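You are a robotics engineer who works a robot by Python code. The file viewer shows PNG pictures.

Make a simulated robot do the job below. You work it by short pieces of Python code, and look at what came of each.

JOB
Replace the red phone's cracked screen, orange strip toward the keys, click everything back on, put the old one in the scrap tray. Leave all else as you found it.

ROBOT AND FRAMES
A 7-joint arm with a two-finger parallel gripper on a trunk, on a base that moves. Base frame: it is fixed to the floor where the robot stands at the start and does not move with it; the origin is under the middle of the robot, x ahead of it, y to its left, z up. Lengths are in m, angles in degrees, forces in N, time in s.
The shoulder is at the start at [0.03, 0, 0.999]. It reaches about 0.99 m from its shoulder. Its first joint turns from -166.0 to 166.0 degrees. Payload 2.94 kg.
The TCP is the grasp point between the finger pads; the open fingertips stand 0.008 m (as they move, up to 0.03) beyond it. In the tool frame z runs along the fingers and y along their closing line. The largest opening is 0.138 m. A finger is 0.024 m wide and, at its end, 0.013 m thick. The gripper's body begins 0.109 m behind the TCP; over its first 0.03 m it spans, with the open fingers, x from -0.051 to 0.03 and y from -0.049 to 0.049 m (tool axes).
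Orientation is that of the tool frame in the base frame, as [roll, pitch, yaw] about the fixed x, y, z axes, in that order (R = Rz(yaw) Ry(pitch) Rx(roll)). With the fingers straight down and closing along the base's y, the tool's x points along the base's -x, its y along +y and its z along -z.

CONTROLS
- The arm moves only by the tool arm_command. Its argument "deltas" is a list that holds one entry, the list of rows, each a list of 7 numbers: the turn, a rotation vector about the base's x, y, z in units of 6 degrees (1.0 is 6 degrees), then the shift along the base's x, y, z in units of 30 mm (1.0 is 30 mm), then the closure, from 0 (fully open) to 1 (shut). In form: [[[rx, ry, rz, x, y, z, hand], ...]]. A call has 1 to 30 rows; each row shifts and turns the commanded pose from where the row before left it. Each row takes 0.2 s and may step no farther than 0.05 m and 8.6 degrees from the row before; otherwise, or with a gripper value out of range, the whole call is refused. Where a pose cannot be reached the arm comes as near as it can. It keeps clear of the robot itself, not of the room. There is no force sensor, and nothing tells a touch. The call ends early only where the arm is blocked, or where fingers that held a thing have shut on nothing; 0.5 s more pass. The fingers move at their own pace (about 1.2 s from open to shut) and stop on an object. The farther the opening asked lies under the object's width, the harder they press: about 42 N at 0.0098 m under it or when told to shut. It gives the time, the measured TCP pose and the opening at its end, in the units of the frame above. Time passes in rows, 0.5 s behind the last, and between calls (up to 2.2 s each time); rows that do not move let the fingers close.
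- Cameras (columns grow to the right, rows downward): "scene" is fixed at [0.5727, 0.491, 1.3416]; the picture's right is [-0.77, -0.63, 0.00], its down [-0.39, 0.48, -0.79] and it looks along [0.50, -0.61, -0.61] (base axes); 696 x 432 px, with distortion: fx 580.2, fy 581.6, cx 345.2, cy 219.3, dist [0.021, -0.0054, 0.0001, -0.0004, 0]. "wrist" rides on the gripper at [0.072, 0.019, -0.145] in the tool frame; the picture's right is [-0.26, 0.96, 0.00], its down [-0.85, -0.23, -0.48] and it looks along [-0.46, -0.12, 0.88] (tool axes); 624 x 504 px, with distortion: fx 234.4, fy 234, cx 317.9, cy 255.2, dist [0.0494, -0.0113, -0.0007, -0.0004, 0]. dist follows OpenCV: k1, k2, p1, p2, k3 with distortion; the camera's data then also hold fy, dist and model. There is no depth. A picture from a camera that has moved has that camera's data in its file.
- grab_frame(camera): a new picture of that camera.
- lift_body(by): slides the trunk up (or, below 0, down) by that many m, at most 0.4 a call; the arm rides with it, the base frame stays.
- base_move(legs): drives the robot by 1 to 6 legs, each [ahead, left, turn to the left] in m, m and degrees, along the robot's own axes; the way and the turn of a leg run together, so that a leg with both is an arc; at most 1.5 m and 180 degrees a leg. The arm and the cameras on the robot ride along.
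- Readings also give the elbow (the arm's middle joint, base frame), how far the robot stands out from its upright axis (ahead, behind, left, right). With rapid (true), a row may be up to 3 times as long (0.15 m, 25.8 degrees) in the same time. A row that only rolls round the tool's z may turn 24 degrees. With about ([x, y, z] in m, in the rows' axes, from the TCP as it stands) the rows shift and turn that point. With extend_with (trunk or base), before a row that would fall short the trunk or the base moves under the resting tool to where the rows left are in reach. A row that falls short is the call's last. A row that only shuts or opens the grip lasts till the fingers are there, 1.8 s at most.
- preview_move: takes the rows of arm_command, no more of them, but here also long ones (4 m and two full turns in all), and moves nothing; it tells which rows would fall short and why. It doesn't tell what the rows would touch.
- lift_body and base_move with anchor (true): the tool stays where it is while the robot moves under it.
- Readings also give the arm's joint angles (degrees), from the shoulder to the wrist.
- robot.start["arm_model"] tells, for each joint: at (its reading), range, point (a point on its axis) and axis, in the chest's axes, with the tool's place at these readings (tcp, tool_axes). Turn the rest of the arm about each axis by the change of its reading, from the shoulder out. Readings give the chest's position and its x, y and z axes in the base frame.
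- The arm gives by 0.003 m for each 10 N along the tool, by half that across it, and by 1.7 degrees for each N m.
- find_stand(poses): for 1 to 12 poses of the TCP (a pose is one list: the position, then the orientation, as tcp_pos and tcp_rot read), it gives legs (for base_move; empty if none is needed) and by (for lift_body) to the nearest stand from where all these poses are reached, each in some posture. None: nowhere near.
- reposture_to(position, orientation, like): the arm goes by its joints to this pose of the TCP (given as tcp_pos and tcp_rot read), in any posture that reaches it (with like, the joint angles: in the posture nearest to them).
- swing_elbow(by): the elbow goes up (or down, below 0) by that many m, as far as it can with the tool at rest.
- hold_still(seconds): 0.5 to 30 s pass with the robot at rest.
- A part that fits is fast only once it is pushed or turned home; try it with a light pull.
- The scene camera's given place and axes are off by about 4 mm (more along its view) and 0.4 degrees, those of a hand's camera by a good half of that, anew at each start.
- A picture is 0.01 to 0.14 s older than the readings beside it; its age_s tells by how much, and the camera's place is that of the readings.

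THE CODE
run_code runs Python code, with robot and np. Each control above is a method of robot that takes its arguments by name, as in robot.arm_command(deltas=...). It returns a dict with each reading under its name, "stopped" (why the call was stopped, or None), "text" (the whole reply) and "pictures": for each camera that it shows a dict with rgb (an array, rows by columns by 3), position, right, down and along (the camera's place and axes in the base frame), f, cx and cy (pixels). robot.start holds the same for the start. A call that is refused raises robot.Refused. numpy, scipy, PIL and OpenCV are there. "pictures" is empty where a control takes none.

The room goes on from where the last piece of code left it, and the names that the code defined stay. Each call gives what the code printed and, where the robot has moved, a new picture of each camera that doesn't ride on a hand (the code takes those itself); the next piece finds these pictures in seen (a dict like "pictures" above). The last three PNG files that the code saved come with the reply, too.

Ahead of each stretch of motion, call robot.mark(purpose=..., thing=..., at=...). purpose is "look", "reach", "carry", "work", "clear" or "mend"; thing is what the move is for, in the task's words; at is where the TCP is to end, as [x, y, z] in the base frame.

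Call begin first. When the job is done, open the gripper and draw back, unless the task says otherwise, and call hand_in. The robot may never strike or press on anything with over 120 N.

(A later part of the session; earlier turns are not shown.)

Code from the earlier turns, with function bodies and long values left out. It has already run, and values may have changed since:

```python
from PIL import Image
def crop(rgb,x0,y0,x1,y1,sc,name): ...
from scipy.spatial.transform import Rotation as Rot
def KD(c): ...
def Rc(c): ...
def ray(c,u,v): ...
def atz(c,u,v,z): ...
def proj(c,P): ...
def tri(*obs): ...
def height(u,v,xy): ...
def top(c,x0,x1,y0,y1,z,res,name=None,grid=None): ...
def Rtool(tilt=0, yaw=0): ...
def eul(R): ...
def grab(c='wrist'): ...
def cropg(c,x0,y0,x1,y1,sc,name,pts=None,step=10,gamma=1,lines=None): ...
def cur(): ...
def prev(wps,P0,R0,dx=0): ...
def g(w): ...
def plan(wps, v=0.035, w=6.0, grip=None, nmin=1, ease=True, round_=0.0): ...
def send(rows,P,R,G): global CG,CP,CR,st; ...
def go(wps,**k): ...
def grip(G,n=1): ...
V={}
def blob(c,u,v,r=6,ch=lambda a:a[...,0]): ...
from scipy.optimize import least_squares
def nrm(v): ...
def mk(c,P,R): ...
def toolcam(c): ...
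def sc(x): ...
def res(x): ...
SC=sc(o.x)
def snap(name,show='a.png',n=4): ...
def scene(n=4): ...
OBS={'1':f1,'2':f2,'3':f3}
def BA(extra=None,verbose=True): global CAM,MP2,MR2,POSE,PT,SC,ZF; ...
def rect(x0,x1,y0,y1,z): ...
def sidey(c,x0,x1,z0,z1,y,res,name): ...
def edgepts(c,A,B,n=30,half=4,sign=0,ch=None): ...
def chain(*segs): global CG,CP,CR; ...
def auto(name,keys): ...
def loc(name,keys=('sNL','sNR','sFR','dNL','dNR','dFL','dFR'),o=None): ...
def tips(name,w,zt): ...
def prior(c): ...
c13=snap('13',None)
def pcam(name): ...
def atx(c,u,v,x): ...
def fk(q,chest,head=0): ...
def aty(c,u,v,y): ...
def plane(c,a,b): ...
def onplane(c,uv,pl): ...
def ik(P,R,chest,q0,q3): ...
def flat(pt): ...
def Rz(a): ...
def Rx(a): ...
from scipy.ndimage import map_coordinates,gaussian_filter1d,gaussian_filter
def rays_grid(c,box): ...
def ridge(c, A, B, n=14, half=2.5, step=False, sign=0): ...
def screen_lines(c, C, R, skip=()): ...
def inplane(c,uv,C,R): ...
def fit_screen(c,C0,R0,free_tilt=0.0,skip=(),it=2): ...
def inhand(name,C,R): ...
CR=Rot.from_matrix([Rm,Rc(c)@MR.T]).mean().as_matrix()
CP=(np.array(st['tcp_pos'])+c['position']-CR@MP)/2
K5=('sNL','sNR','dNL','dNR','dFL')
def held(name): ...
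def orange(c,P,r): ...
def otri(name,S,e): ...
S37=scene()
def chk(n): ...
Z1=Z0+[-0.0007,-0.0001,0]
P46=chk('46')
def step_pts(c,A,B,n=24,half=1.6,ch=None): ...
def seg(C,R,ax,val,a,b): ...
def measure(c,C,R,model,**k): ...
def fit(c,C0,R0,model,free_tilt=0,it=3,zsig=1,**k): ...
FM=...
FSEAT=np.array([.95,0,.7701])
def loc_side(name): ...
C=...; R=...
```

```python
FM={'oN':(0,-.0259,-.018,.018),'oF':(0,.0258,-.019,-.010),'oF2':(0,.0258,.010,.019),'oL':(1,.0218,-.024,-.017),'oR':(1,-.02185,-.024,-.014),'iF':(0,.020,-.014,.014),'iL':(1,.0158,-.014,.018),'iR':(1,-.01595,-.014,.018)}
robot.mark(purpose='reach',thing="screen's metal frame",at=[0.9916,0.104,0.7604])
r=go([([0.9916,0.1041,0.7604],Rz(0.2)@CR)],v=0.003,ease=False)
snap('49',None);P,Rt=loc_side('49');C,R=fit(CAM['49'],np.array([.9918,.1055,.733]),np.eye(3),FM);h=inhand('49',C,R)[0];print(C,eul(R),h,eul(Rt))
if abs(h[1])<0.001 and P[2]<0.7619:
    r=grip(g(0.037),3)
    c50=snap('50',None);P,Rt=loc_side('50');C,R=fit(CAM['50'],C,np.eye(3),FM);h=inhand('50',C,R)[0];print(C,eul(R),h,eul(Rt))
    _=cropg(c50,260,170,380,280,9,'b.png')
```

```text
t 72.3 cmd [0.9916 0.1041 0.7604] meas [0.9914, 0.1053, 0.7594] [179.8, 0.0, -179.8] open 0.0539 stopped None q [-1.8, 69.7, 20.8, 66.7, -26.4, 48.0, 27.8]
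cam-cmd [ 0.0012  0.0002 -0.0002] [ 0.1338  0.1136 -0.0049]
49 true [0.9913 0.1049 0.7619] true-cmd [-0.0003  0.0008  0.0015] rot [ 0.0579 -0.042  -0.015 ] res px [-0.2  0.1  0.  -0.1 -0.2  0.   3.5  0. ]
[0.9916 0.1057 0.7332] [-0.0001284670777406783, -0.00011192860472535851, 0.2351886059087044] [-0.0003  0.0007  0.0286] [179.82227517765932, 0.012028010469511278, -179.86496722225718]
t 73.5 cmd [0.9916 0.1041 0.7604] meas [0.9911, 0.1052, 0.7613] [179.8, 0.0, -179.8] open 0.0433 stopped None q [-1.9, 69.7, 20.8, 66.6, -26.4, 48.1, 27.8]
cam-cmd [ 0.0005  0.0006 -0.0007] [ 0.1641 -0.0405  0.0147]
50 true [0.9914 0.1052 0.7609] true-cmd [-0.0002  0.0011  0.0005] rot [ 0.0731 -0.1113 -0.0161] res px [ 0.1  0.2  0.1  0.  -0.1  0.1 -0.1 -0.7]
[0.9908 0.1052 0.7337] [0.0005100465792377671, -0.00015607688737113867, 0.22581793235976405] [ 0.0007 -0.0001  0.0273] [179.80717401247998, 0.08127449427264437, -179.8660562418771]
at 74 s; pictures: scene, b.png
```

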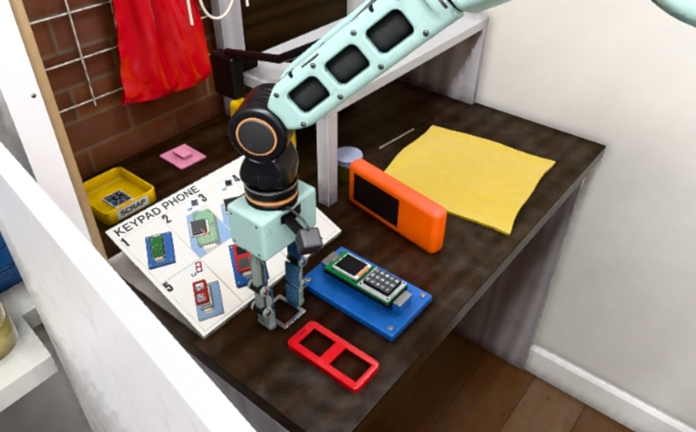

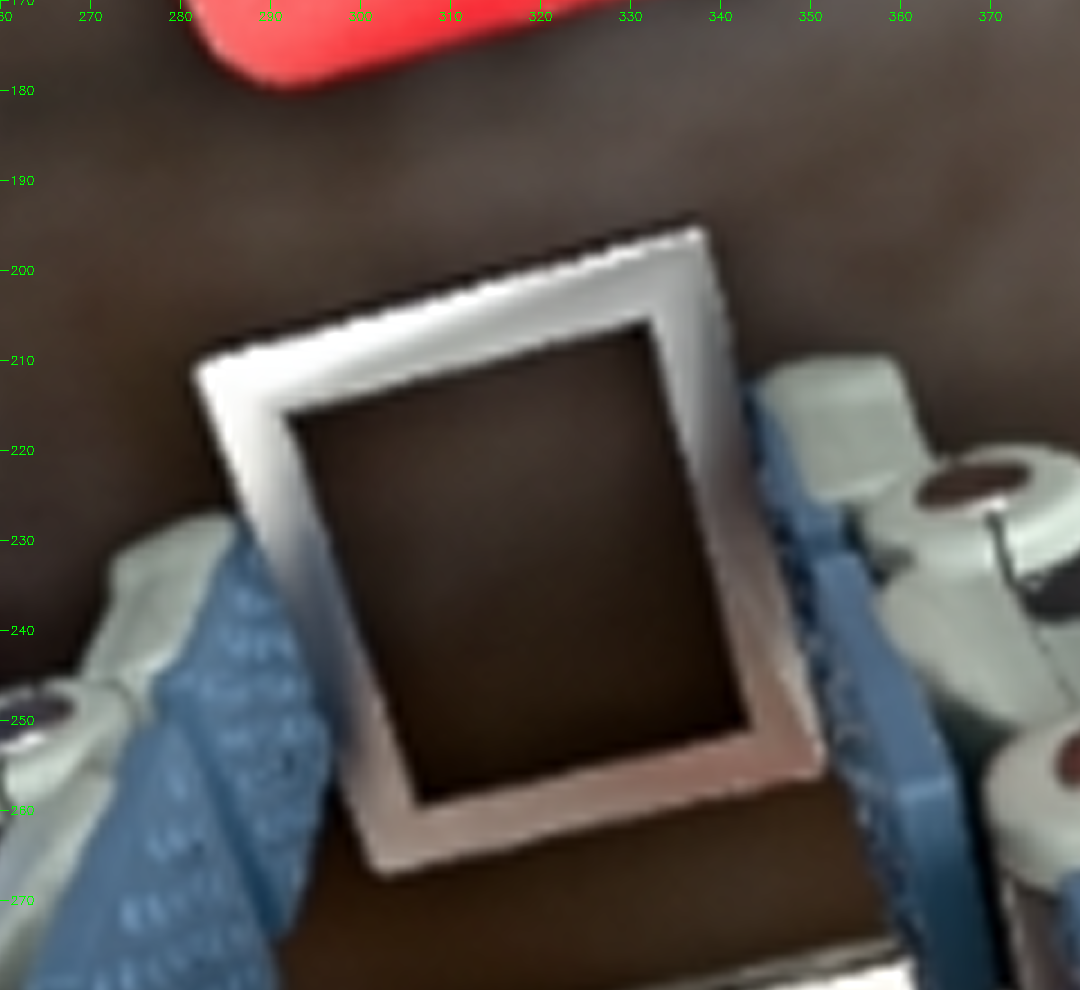

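```python
FC,FR=inhand('50',C,R);FC=np.array([0.0005,-0.0001,0.0278])
RF=FR.T;PF=FSEAT-RF@FC;print(PF,eul(RF))
robot.mark(purpose='carry',thing="screen's metal frame",at=PF.tolist())
off=np.array([0.0006,0.0003,0.0005])
r=chain(([(CP+[0,0,0.008],None)],dict(v=0.005,ease=False)),([(np.r_[CP[:2],0.825],None),(np.r_[PF[:2]-off[:2],0.825],RF),(PF-off+[0,0,0.012],RF)],dict(v=0.026,round_=0.025)),([(PF-off+[0,0,0.005],RF)],dict(v=0.004,ease=False)))
def fchk(n,show=True):
    c=snap(n,None);P,Rt=loc(n,keys=K5);C,R=fit(CAM[n],P+Rt@FC,Rt@FR,FM,free_tilt=1)
    print('  by hand',P+Rt@FC-FSEAT,np.round(eul(Rt@FR),2),' by fit',C-FSEAT,np.round(eul(R),2),'inhand',inhand(n,C,R)[0])
    if show:
        cropg(c,260,170,380,280,9,'b.png');S=scene();cropg(S,310,225,400,305,12,'c.png',lines=[proj(SC,(P+Rt@FC)+rect(-.0259,.0258,-.0218,.0218,0))]);V[n]['S']=S
    return P,Rt,C,R
_=fchk('51')
```

```text
[0.9505 0.     0.7979] [179.80768430918516, 0.08111923544553963, 179.90812654823654]
t 76.3 cmd [ 0.9499 -0.0003  0.8024] meas [0.9508, -0.0006, 0.8031] [179.8, 0.0, -179.8] open 0.0433 stopped None q [10.4, 57.6, 21.2, 85.4, -26.9, 42.0, 22.1]
cam-cmd [0.0005 0.0004 0.0008] [0.0023 0.1008 0.4097]
51 true [0.9505 0.     0.804 ] true-cmd [0.0006 0.0003 0.0016] rot [-0.0302  0.0296  0.2544] res px [-0.1  0.2 -0.   0.   0.  -0.2 -0.1 -0.1  0.2  0.1]
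  by hand [-0.     -0.      0.0061] [-0.03  0.03  0.25]  by fit [-0.0002  0.0001  0.0064] [ 1.82 -0.92  0.9 ] inhand [0.0007 0.0001 0.0275]
at 76 s; pictures: scene, b.png, c.png
```

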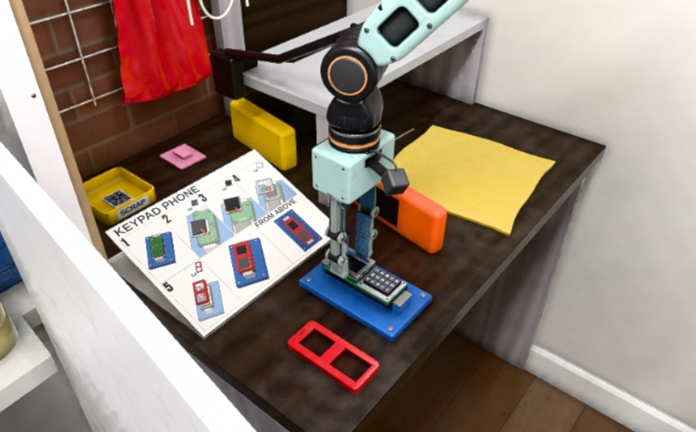

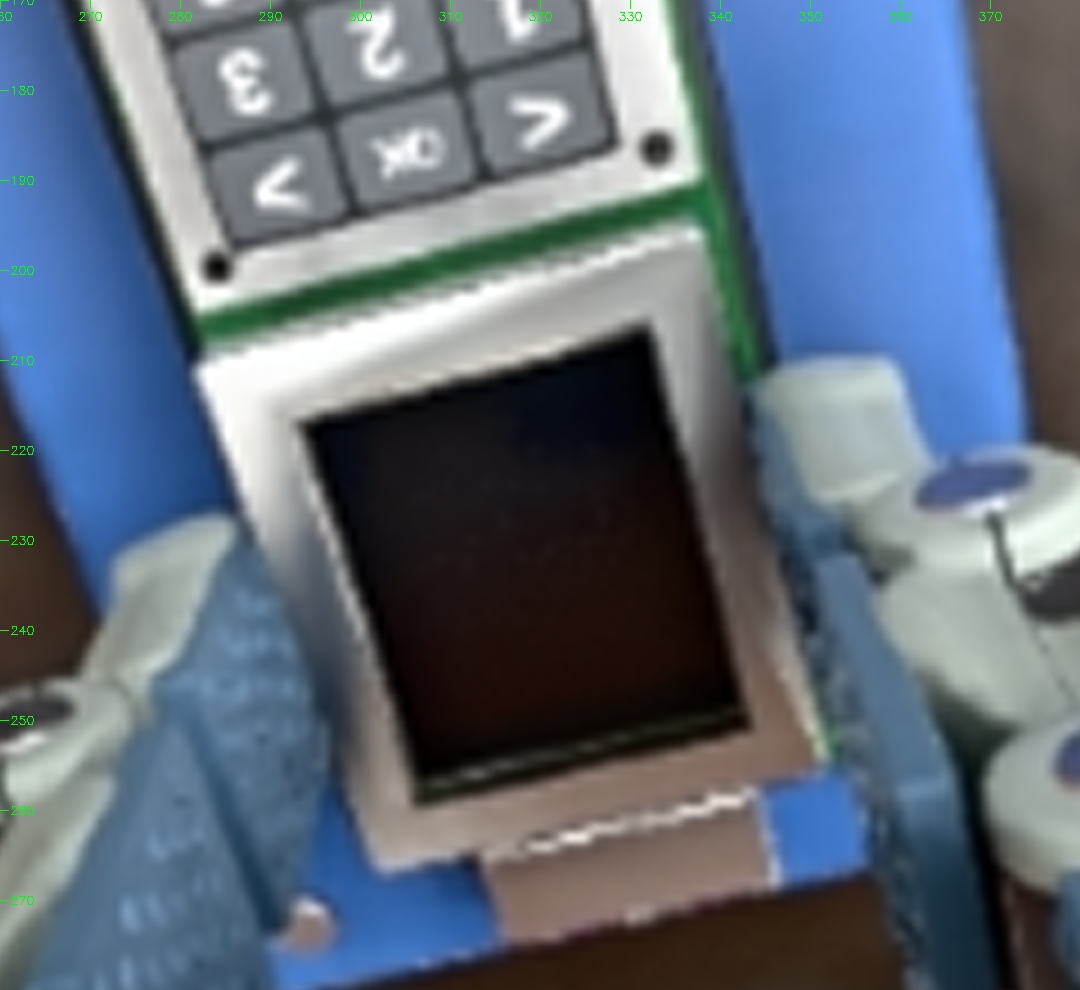

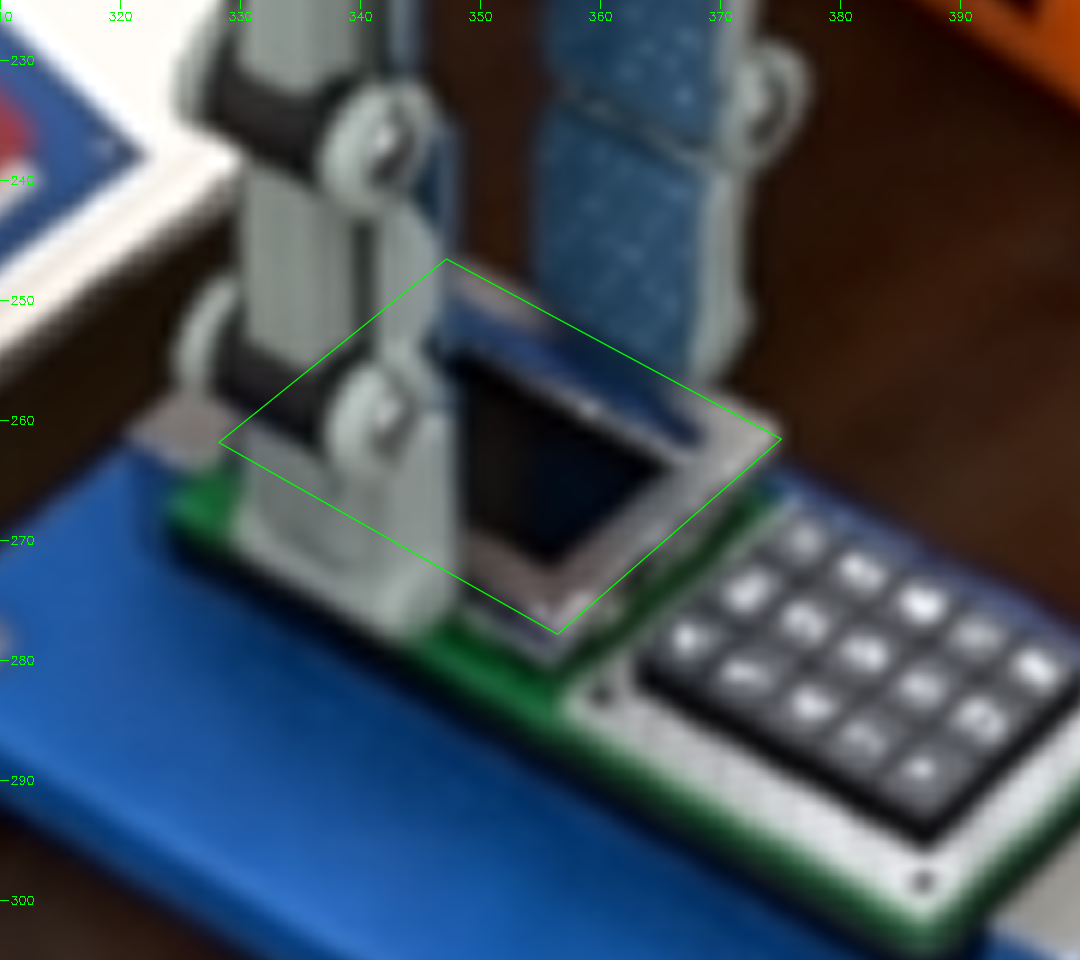

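```python
r=go([(CP+[0,0,-0.0052],Rz(-0.12)@CR)],v=0.0018,ease=False)
_=fchk('52')
```

```text
t 77.1 cmd [ 0.9499 -0.0003  0.7972] meas [0.9504, 0.0006, 0.7974] [179.8, 0.0, -179.8] open 0.0433 stopped None q [10.2, 58.2, 21.0, 85.3, -27.0, 41.6, 22.2]
cam-cmd [ 0.0015 -0.0003  0.001 ] [-0.0302  0.0786  0.4232]
52 true [0.9506 0.0001 0.7986] true-cmd [0.0007 0.0004 0.0014] rot [-0.0216  0.0416  0.3053] res px [-0.2  0.   0.1 -0.   0.1 -0.1 -0.1 -0.   0.2  0.1]
  by hand [0.0001 0.0001 0.0007] [-0.02  0.04  0.19]  by fit [-0.0004  0.0001  0.0017] [ 1.22 -0.25  0.47] inhand [ 0.001  -0.      0.0268]
at 77 s; pictures: scene, b.png, c.png
```

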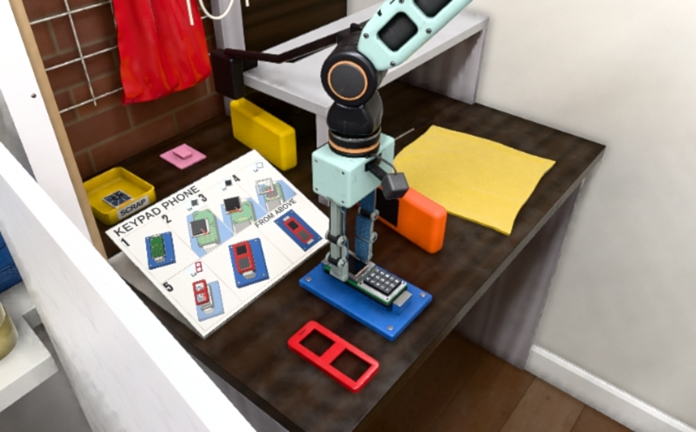

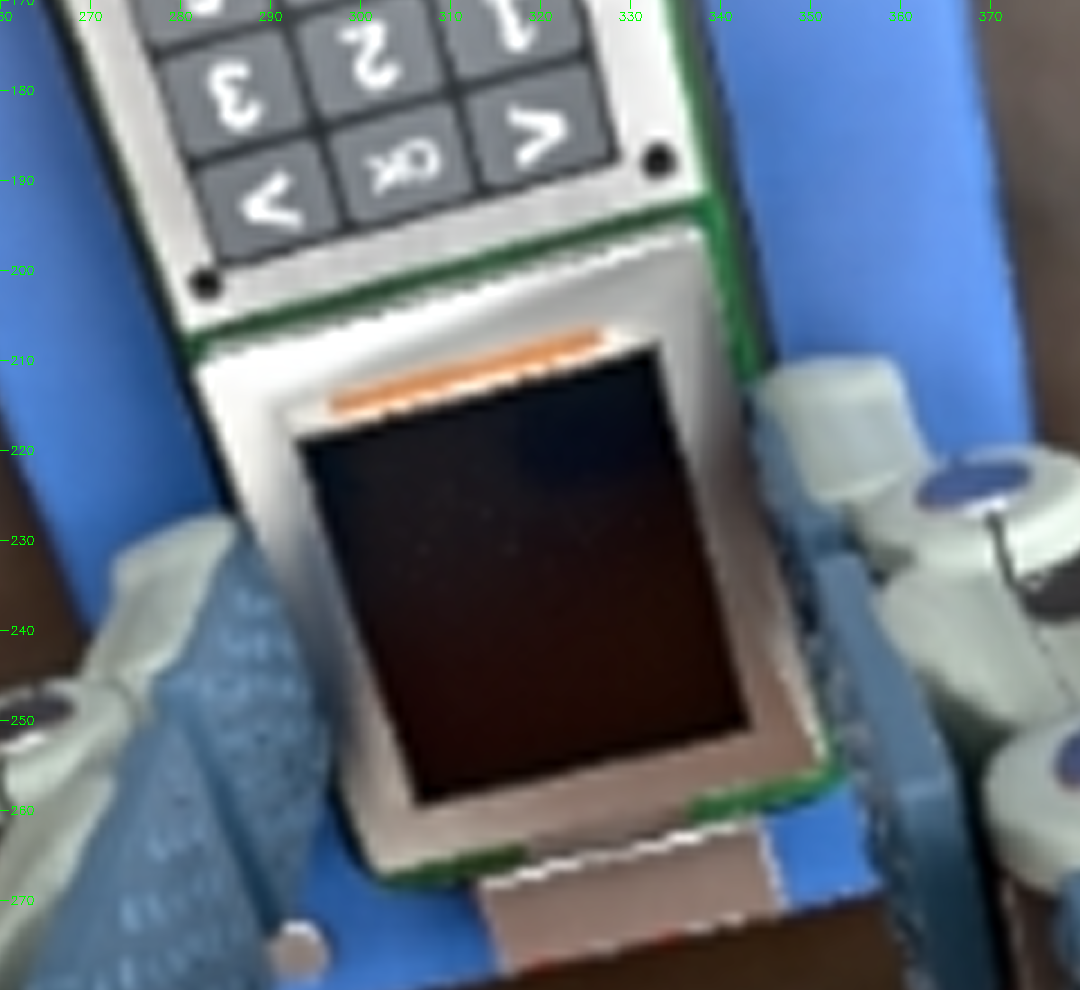

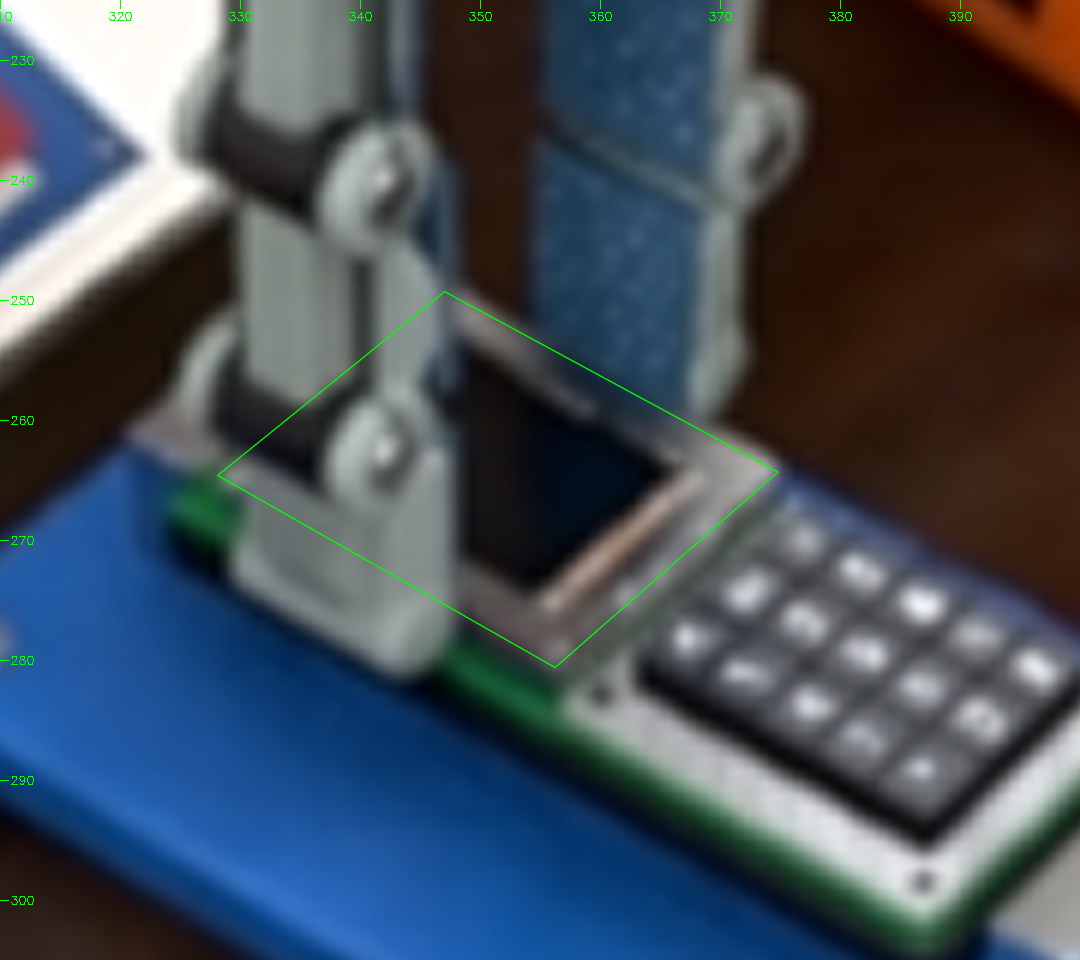

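```python
robot.mark(purpose='work',thing="screen's metal frame",at=PF.tolist())
F0=CP.copy()
r=go([(F0+[0,0,-0.0025],None)],v=0.0013,ease=False);_=fchk('53',False)
r=go([(F0+[0,0,-0.0060],None)],v=0.0013,ease=False);_=fchk('54')
loc('10',keys=K5)
Image.fromarray(np.hstack([top(CAM[v],0.915,0.985,-0.028,0.028,0.7701,0.00008,None,0.005) for v in ('10','54')])).save('a.png')
```

```text
t 77.8 cmd [ 0.9499 -0.0003  0.7947] meas [0.9515, -0.0, 0.7959] [-180.0, 0.1, -179.9] open 0.0433 stopped None q [10.0, 58.4, 20.8, 85.1, -27.1, 41.5, 22.3]
cam-cmd [0.0009 0.0008 0.0013] [-0.2736  0.      0.4268]
53 true [ 0.951  -0.      0.7973] true-cmd [0.0011 0.0003 0.0026] rot [-0.1938 -0.038   0.292 ] res px [-0.2  0.1 -0.   0.1  0.1 -0.1 -0.1 -0.1  0.3  0.1]
  by hand [ 0.0005 -0.0001 -0.0006] [-0.19 -0.04  0.17]  by fit [ 0.0001 -0.0001  0.0003] [ 0.93 -0.26  0.48] inhand [ 0.0009 -0.0001  0.0269]
t 78.6 cmd [ 0.9499 -0.0003  0.7912] meas [0.9515, -0.0, 0.7959] [179.9, 0.1, -179.9] open 0.0433 stopped None q [10.0, 58.5, 20.8, 84.9, -27.1, 41.5, 22.2]
cam-cmd [0.0007 0.0005 0.0047] [-0.178  -0.06    0.4205]
54 true [ 0.9509 -0.0001  0.7971] true-cmd [0.0011 0.0002 0.0059] rot [-0.1067 -0.0512  0.26  ] res px [-0.2  0.1  0.1  0.   0.1 -0.  -0.1 -0.1  0.2  0.1]
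  by hand [ 0.0005 -0.0001 -0.0008] [-0.11 -0.05  0.14]  by fit [ 0.0002 -0.0001  0.    ] [ 0.92 -0.25  0.47] inhand [ 0.0008 -0.0001  0.027 ]
10 true [0.9495 0.     0.7953] true-cmd [-0.0002  0.0001  0.0004] rot [0.0398 0.0565 0.1081] res px [-0.1  0.   0.1  0.   0.1  0.  -0.1 -0.1  0.1  0. ]
at 79 s; pictures: scene, b.png, c.png, a.png
```

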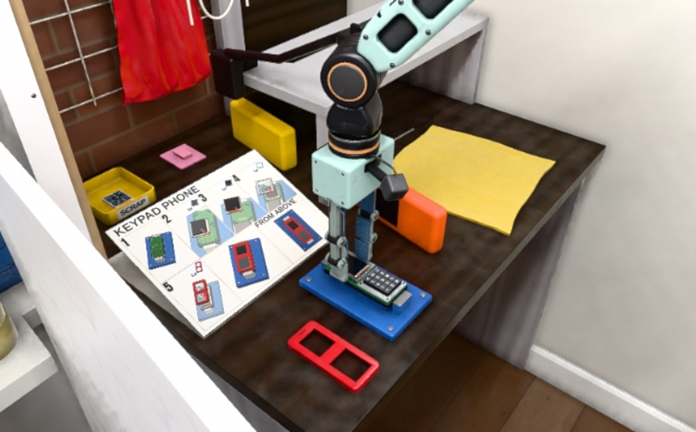

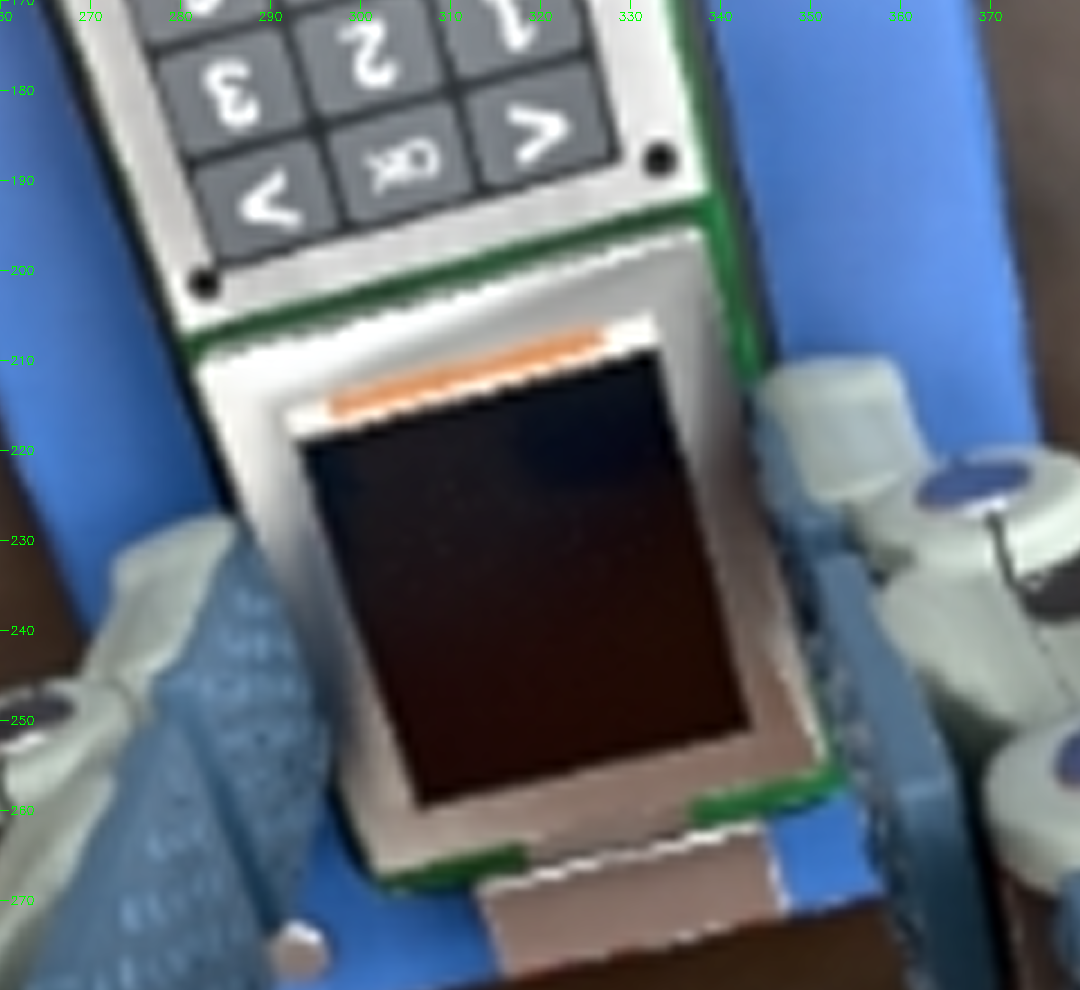

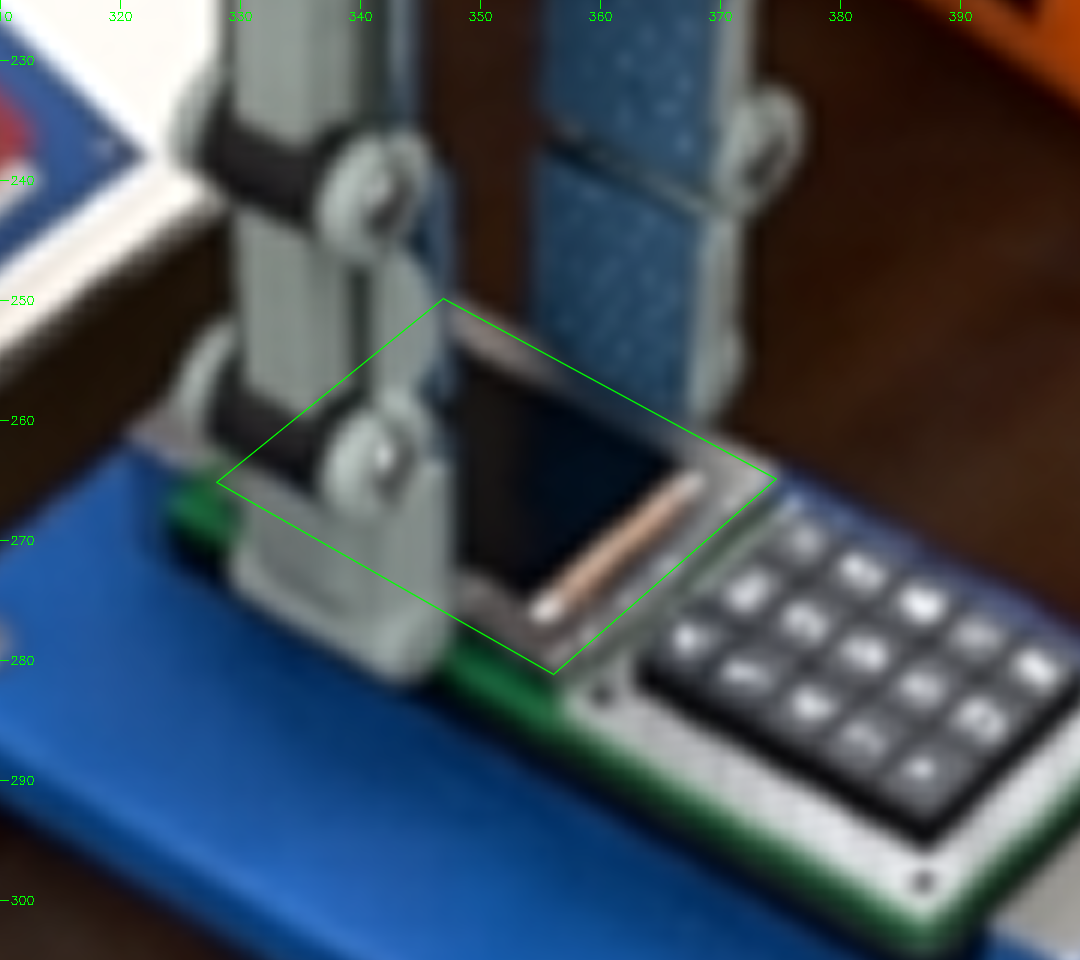

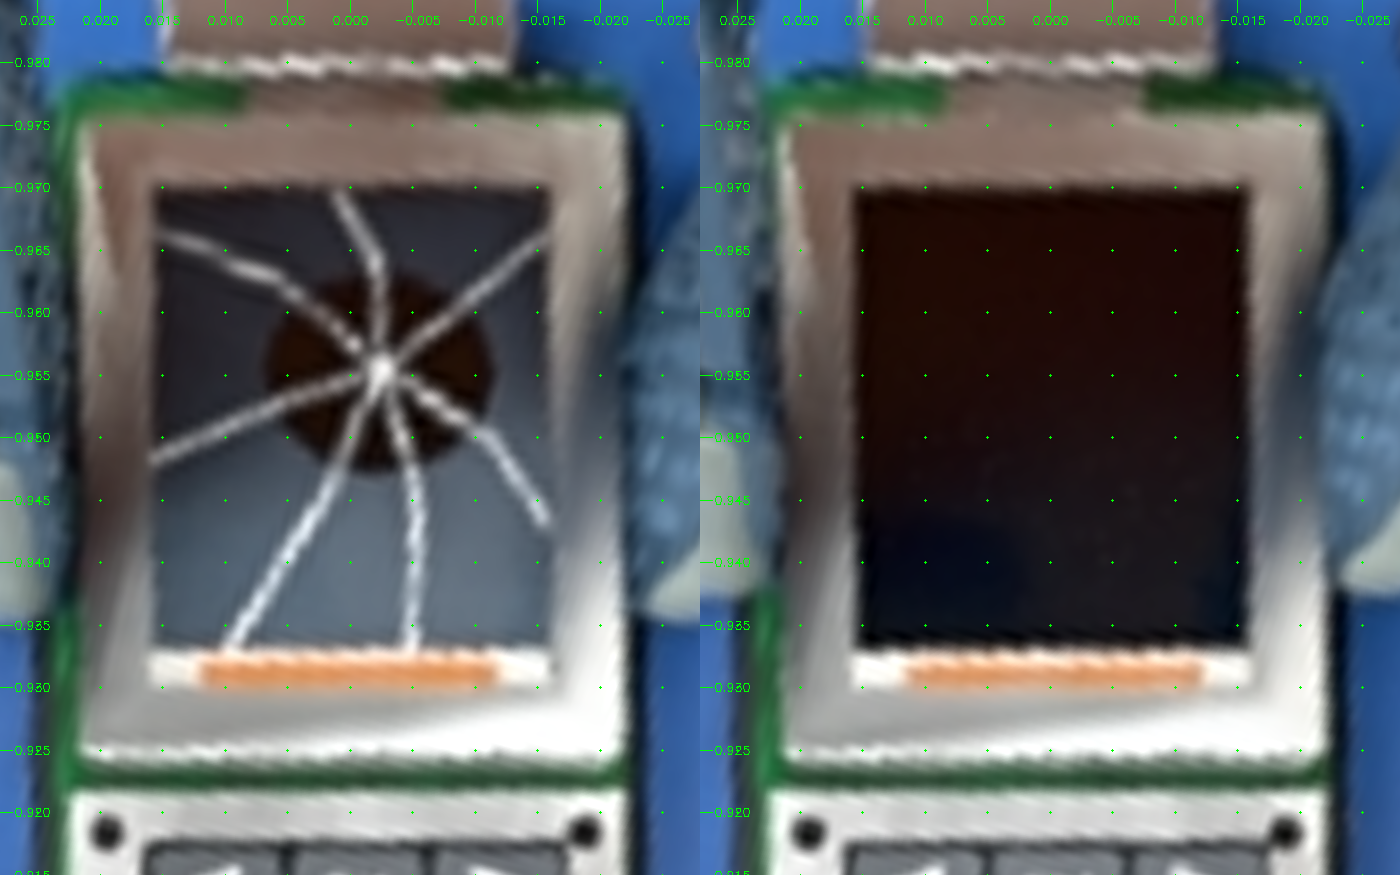

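```python
r=go([(np.r_[F0[:2],0.7984],None)],v=0.002,ease=False);_=fchk('55',False)
```

```text
t 79.6 cmd [ 0.9499 -0.0003  0.7984] meas [0.9514, -0.0001, 0.7959] [179.9, 0.1, -179.9] open 0.0433 stopped None q [10.1, 58.2, 20.8, 85.3, -27.0, 41.3, 22.2]
cam-cmd [ 0.0024 -0.0002 -0.001 ] [-0.0271  0.0419  0.409 ]
55 true [ 0.9509 -0.0001  0.7971] true-cmd [ 0.0011  0.0002 -0.0013] rot [-0.0456 -0.0299  0.2776] res px [-0.2  0.   0.1  0.   0.  -0.1 -0.1 -0.1  0.2  0.1]
  by hand [ 0.0005 -0.0001 -0.0008] [-0.05 -0.03  0.16]  by fit [ 0.0002 -0.0001  0.    ] [ 0.88 -0.14  0.46] inhand [ 0.0008 -0.      0.0269]
at 80 s; pictures: scene
```

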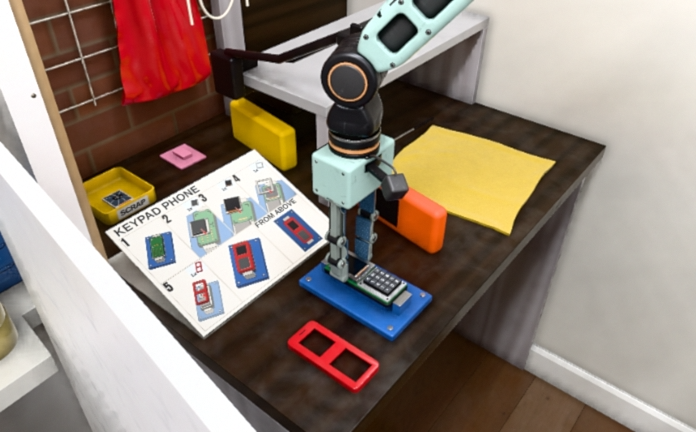

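```python
robot.mark(purpose='clear',thing="screen's metal frame",at=[F0[0],F0[1],0.82])
r=chain(([(np.r_[F0[:2],0.7968],None)],dict(v=0.003,ease=False)),g(0.064))
c56=snap('56',None);loc('56',keys=K5+('sFR',));C,R=fit(CAM['56'],FSEAT,np.eye(3),FM);print('frame',C-FSEAT,eul(R))
robot.mark(purpose='reach',thing="red phone's cover",at=[0.8855,0.119,0.762])
r=chain(([(np.r_[F0[:2],0.826],None),([0.8855,0.1188,0.824],None),([0.8855,0.1188,0.778],None)],dict(v=0.028,round_=0.025)),([([0.8855,0.1188,0.765],None)],dict(v=0.007,ease=False)))
c57=snap('57',None);loc('57',keys=('sNL','sNR','dNL','dNR','dFL','sFL'))
_=cropg(c57,90,130,400,400,4,'a.png',step=20)
red=lambda a:a[...,0]
CSEAT=np.array([0.9255,0,0.7735])
CM={'kN':(0,-.0514,-.014,.014),'kL':(1,.0167,-.048,-.012),'wN':(0,.0075,-.013,.013),'wL':(1,.016,.011,.04),'oL':(1,.026,-.05,-.025),'oR':(1,-.0255,-.05,-.02),'oL2':(1,.026,.035,.05),'oR2':(1,-.0255,.025,.05),'oF':(0,.0585,-.018,.018),'oN':(0,-.0595,-.018,.018)}
for v in ('3','4'):
    loc(v,o={q:OBS[v][q] for q in OBS[v] if q[0] in 'sc' and q!='crack'});print(measure(CAM[v],CSEAT,np.eye(3),CM,ch=lambda a:a[...,0]-a[...,2]),measure(CAM[v],CSEAT,np.eye(3),CM,ch=red))
loc('7',keys=('sNL','sNR','dNL','dNR','dFL','sFL'))
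Image.fromarray(np.hstack([top(CAM['4'],0.855,0.995,-0.035,0.035,0.7735,0.00016,None,0.01)]+[top(CAM[v],0.816,0.956,-0.035+.1195,0.035+.1195,0.7405,0.00016,None,0.01) for v in ('7','57')])).save('b.png')
```

```text
t 80.5 cmd [ 0.9499 -0.0003  0.7968] meas [0.9501, -0.0003, 0.7963] [180.0, 0.1, 179.9] open 0.0638 stopped None q [10.0, 58.2, 20.6, 85.4, -27.0, 41.2, 22.4]
cam-cmd [ 0.0011 -0.0002 -0.0008] [-0.1249 -0.0024  0.2383]
56 true [ 0.9503 -0.0005  0.7965] true-cmd [ 0.0005 -0.0002 -0.0003] rot [-0.1232  0.0202  0.1176] res px [-0.1  0.1 -0.  -0.   0.1 -0.  -0.1 -0.   0.2  0.1 -0.  -0.1]
frame [ 0.0005 -0.0002 -0.001 ] [0.0009634604721820855, -0.001048476678911905, 0.6066424895730687]
t 82.9 cmd [0.8855 0.1188 0.765 ] meas [0.886, 0.1187, 0.764] [179.9, 0.1, 179.9] open 0.0638 stopped None q [-4.4, 57.6, 17.7, 94.2, -28.4, 32.6, 38.9]
cam-cmd [ 0.0006 -0.0009 -0.0006] [-0.0742 -0.0006  0.2002]
57 true [0.8864 0.1188 0.7645] true-cmd [ 0.0009 -0.     -0.0005] rot [-0.0686  0.0767  0.0636] res px [ 0.1 -0.1  0.1 -0.1 -0.   0.  -0.2  0.3  0.1  0.1 -0.3 -0.4]
3 true [0.925  0.0001 0.7999] true-cmd [ 0.0005 -0.0004  0.0004] rot [0.048  0.0345 0.0833] res px [-0.   0.   0.   0.1  0.   0.  -0.1  0.  -0.1 -0.2  0.1  0. ]
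{'kN': -0.05128, 'kL': 0.01677, 'wN': 0.00736, 'wL': 0.01615, 'oL': 0.02592, 'oR': -0.02571, 'oL2': 0.02578, 'oR2': -0.02559, 'oF': 0.05768, 'oN': -0.05982} {'kN': -0.05176, 'kL': 0.01709, 'wN': 0.00734, 'wL': 0.01593, 'oL': 0.02608, 'oR': -0.02571, 'oL2': 0.02619, 'oR2': -0.02583, 'oF': 0.0591, 'oN': -0.06046}
4 true [ 0.9245 -0.      0.7934] true-cmd [-0.0003 -0.0005 -0.0001] rot [-0.0561  0.001   0.0482] res px [-0.2 -0.1  0.1 -0.  -0.1  0.2 -0.   0.2  0.1 -0.2]
{'kN': -0.05119, 'kL': 0.01674, 'wN': 0.0075, 'wL': 0.0161, 'oL': 0.0259, 'oR': -0.02576, 'oL2': 0.0258, 'oR2': -0.02567, 'oF': 0.05793, 'oN': -0.05973} {'kN': -0.05164, 'kL': 0.01707, 'wN': 0.00751, 'wL': 0.01602, 'oL': 0.02601, 'oR': -0.02579, 'oL2': 0.02617, 'oR2': -0.02596, 'oF': 0.05858, 'oN': -0.06043}
7 true [0.8855 0.1193 0.7609] true-cmd [ 0.0005 -0.0007 -0.0006] rot [0.085  0.1127 0.0645] res px [ 0.1 -0.2  0.3 -0.  -0.   0.  -0.2  0.3  0.   0.2 -0.1 -0.6]
at 83 s; pictures: scene, a.png, b.png
```

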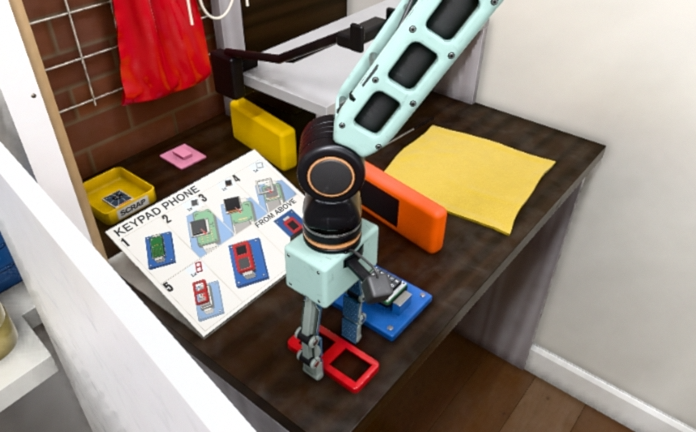

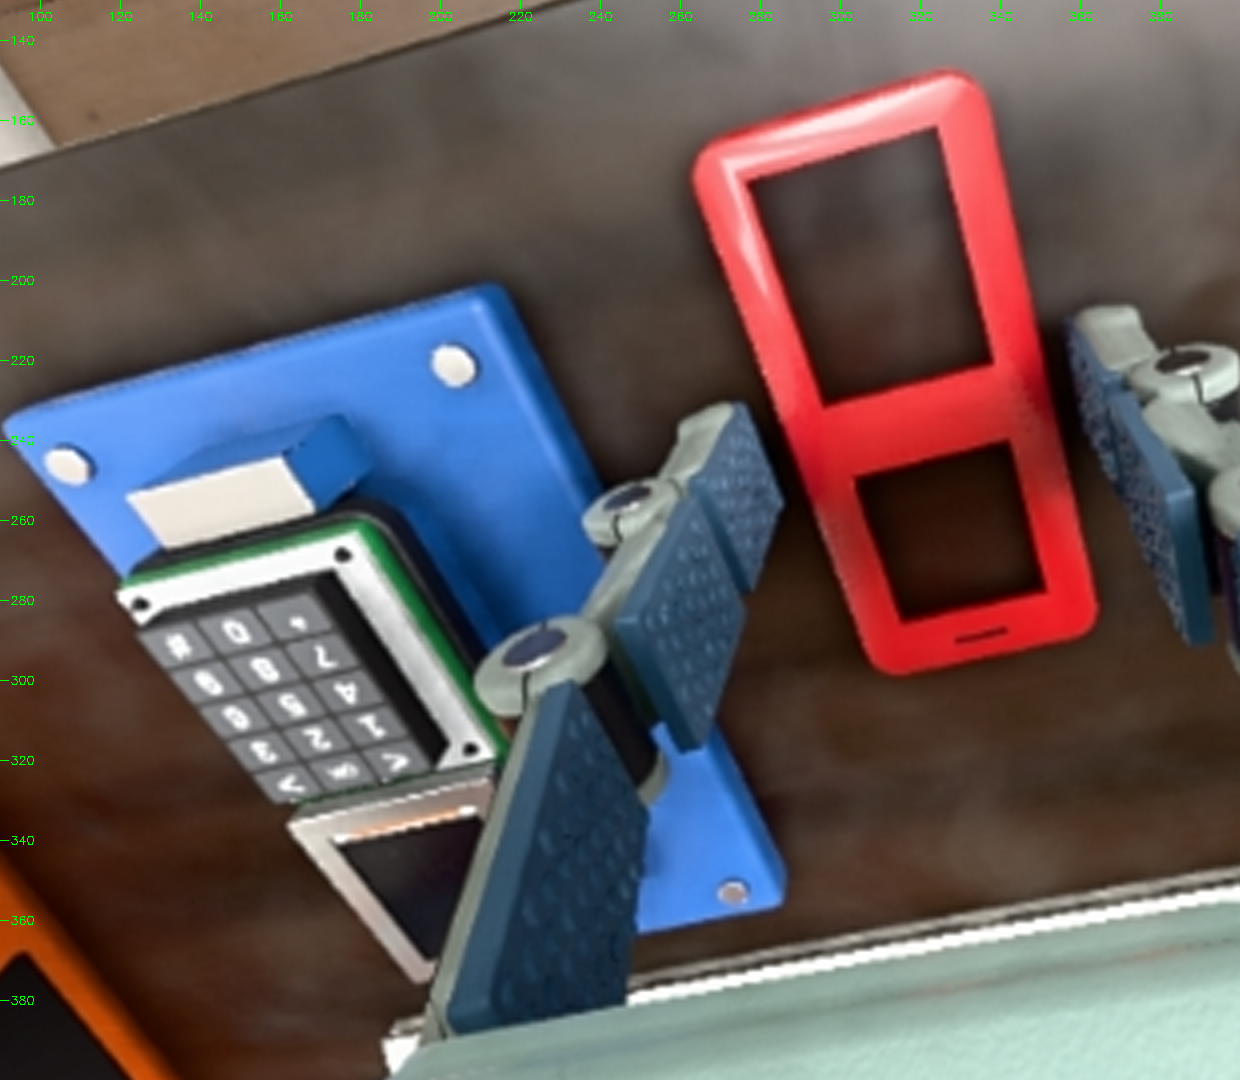

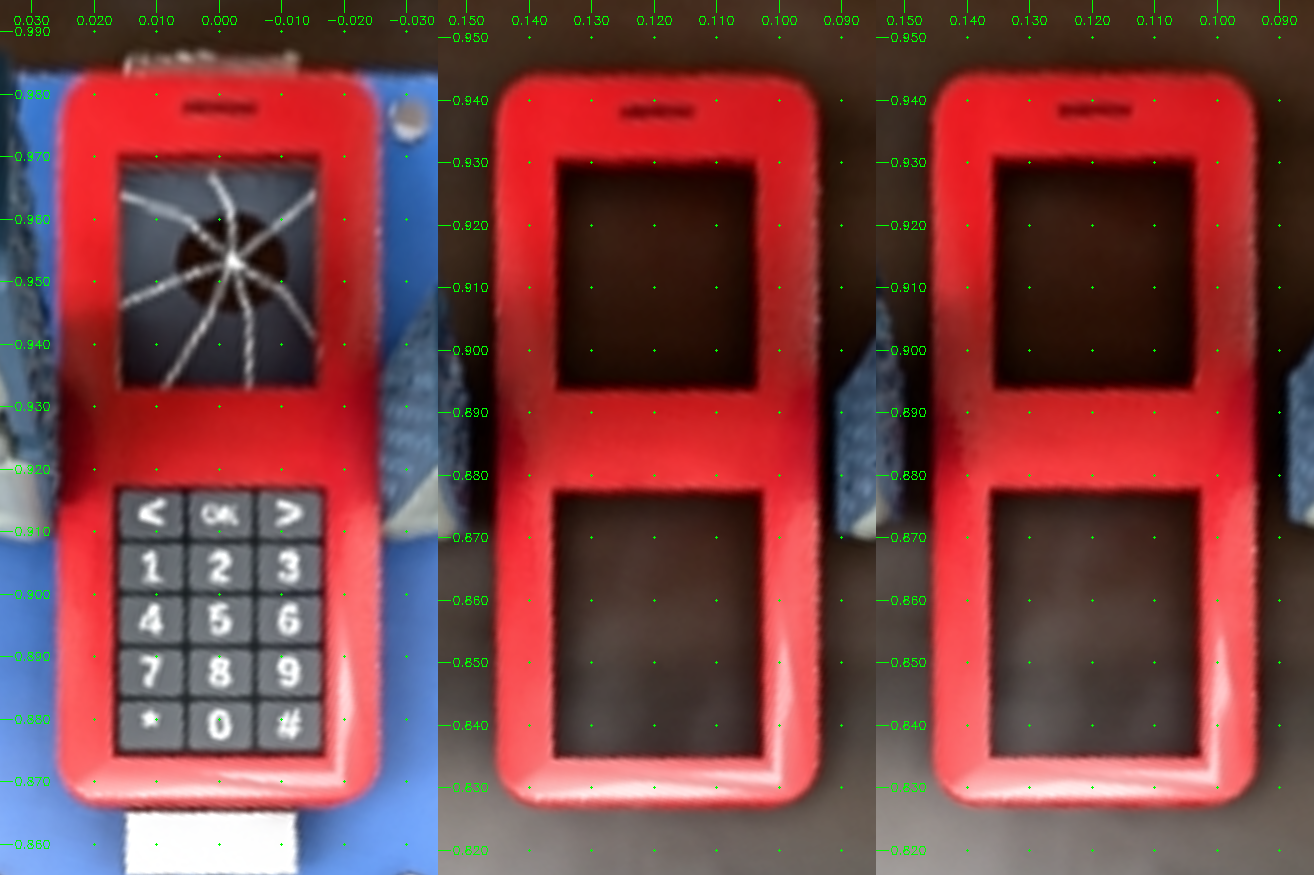

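```python
rb=lambda a:a[...,0]-a[...,2]
CC4,CR4=inhand('4',CSEAT,np.eye(3));print('first grip',CC4)
def toolc(n): return mk(V[n],MP2,MR2)
CM.update({'kF':(0,-.0083,-.014,.014),'kR':(1,-.0167,-.048,-.012),'wF':(0,.0445,-.013,.013),'wR':(1,-.016,.011,.04)})
for v in ('4','5','6'): print(v,measure(toolc(v),CC4,CR4,CM,ch=rb))
m6=measure(toolc('6'),CC4,CR4,CM,ch=red);CM6={q:(CM[q][0],m6[q],*CM[q][2:]) for q in CM}
robot.mark(purpose='reach',thing="red phone's cover",at=[0.8850,0.1194,0.7622])
G=g(0.043)
r=chain(([([0.8848,0.1194,0.7622],None)],dict(v=0.004,ease=False)),G,G)
c58=snap('58',None);loc('58',keys=('sNL','sNR','dNL','dNR','dFL','sFL'))
CC,CRr=fit(toolc('58'),CC4+[0,0,0.0015],CR4,CM6,free_tilt=0.5,ch=red);print(CC,Rot.from_matrix(CR4.T@CRr).as_rotvec(degrees=True))
print({q:round(v-m6[q],5) for q,v in measure(toolc('58'),CC,CRr,CM6,ch=red).items()})
_=cropg(c58,240,130,410,310,6,'a.png')
```

```text
first grip [-0.001   0.      0.0199]
4 {'kN': -0.05119, 'kL': 0.01674, 'wN': 0.0075, 'wL': 0.0161, 'oL': 0.0259, 'oR': -0.02576, 'oL2': 0.0258, 'oR2': -0.02567, 'oF': 0.05793, 'oN': -0.05973, 'kF': -0.00845, 'kR': -0.0167, 'wF': 0.04395, 'wR': -0.0159}
5 {'kN': -0.05136, 'kL': 0.01684, 'wN': 0.00752, 'wL': 0.01602, 'oL': 0.02583, 'oR': -0.02579, 'oL2': 0.02587, 'oR2': -0.02551, 'oF': 0.05799, 'oN': -0.05969, 'kF': -0.00857, 'kR': -0.0167, 'wF': 0.04411, 'wR': -0.01621}
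6 {'kN': -0.05136, 'kL': 0.01681, 'wN': 0.00764, 'wL': 0.01608, 'oL': 0.02592, 'oR': -0.02587, 'oL2': 0.02599, 'oR2': -0.02555, 'oF': 0.05796, 'oN': -0.05969, 'kF': -0.00887, 'kR': -0.01655, 'wF': 0.04387, 'wR': -0.01591}
t 84.0 cmd [0.8848 0.1194 0.7622] meas [0.8851, 0.1199, 0.7616] [180.0, 0.2, 179.9] open 0.0519 stopped None q [-4.6, 57.8, 17.5, 94.2, -28.5, 32.3, 39.1]
cam-cmd [ 0.0013  0.0002 -0.001 ] [-0.1382 -0.0083  0.2447]
58 true [0.8856 0.119  0.7619] true-cmd [ 0.0008 -0.0004 -0.0003] rot [-0.1371  0.0974  0.0373] res px [ 0.1 -0.3 -0.1 -0.1 -0.1  0.1  0.1  0.1  0.1  0.4 -0.5 -0.4]
[-0.0009  0.      0.0223] [-0.0447  0.1042  0.2039]
{'kN': -5e-05, 'kL': 0.0, 'wN': -4e-05, 'wL': -1e-05, 'oL': 1e-05, 'oR': -4e-05, 'oL2': 0.0, 'oR2': -1e-05, 'oF': -1e-05, 'oN': 0.00012, 'kF': -1e-05, 'kR': -1e-05, 'wF': 6e-05, 'wR': 5e-05}
at 84 s; pictures: scene, a.png
```

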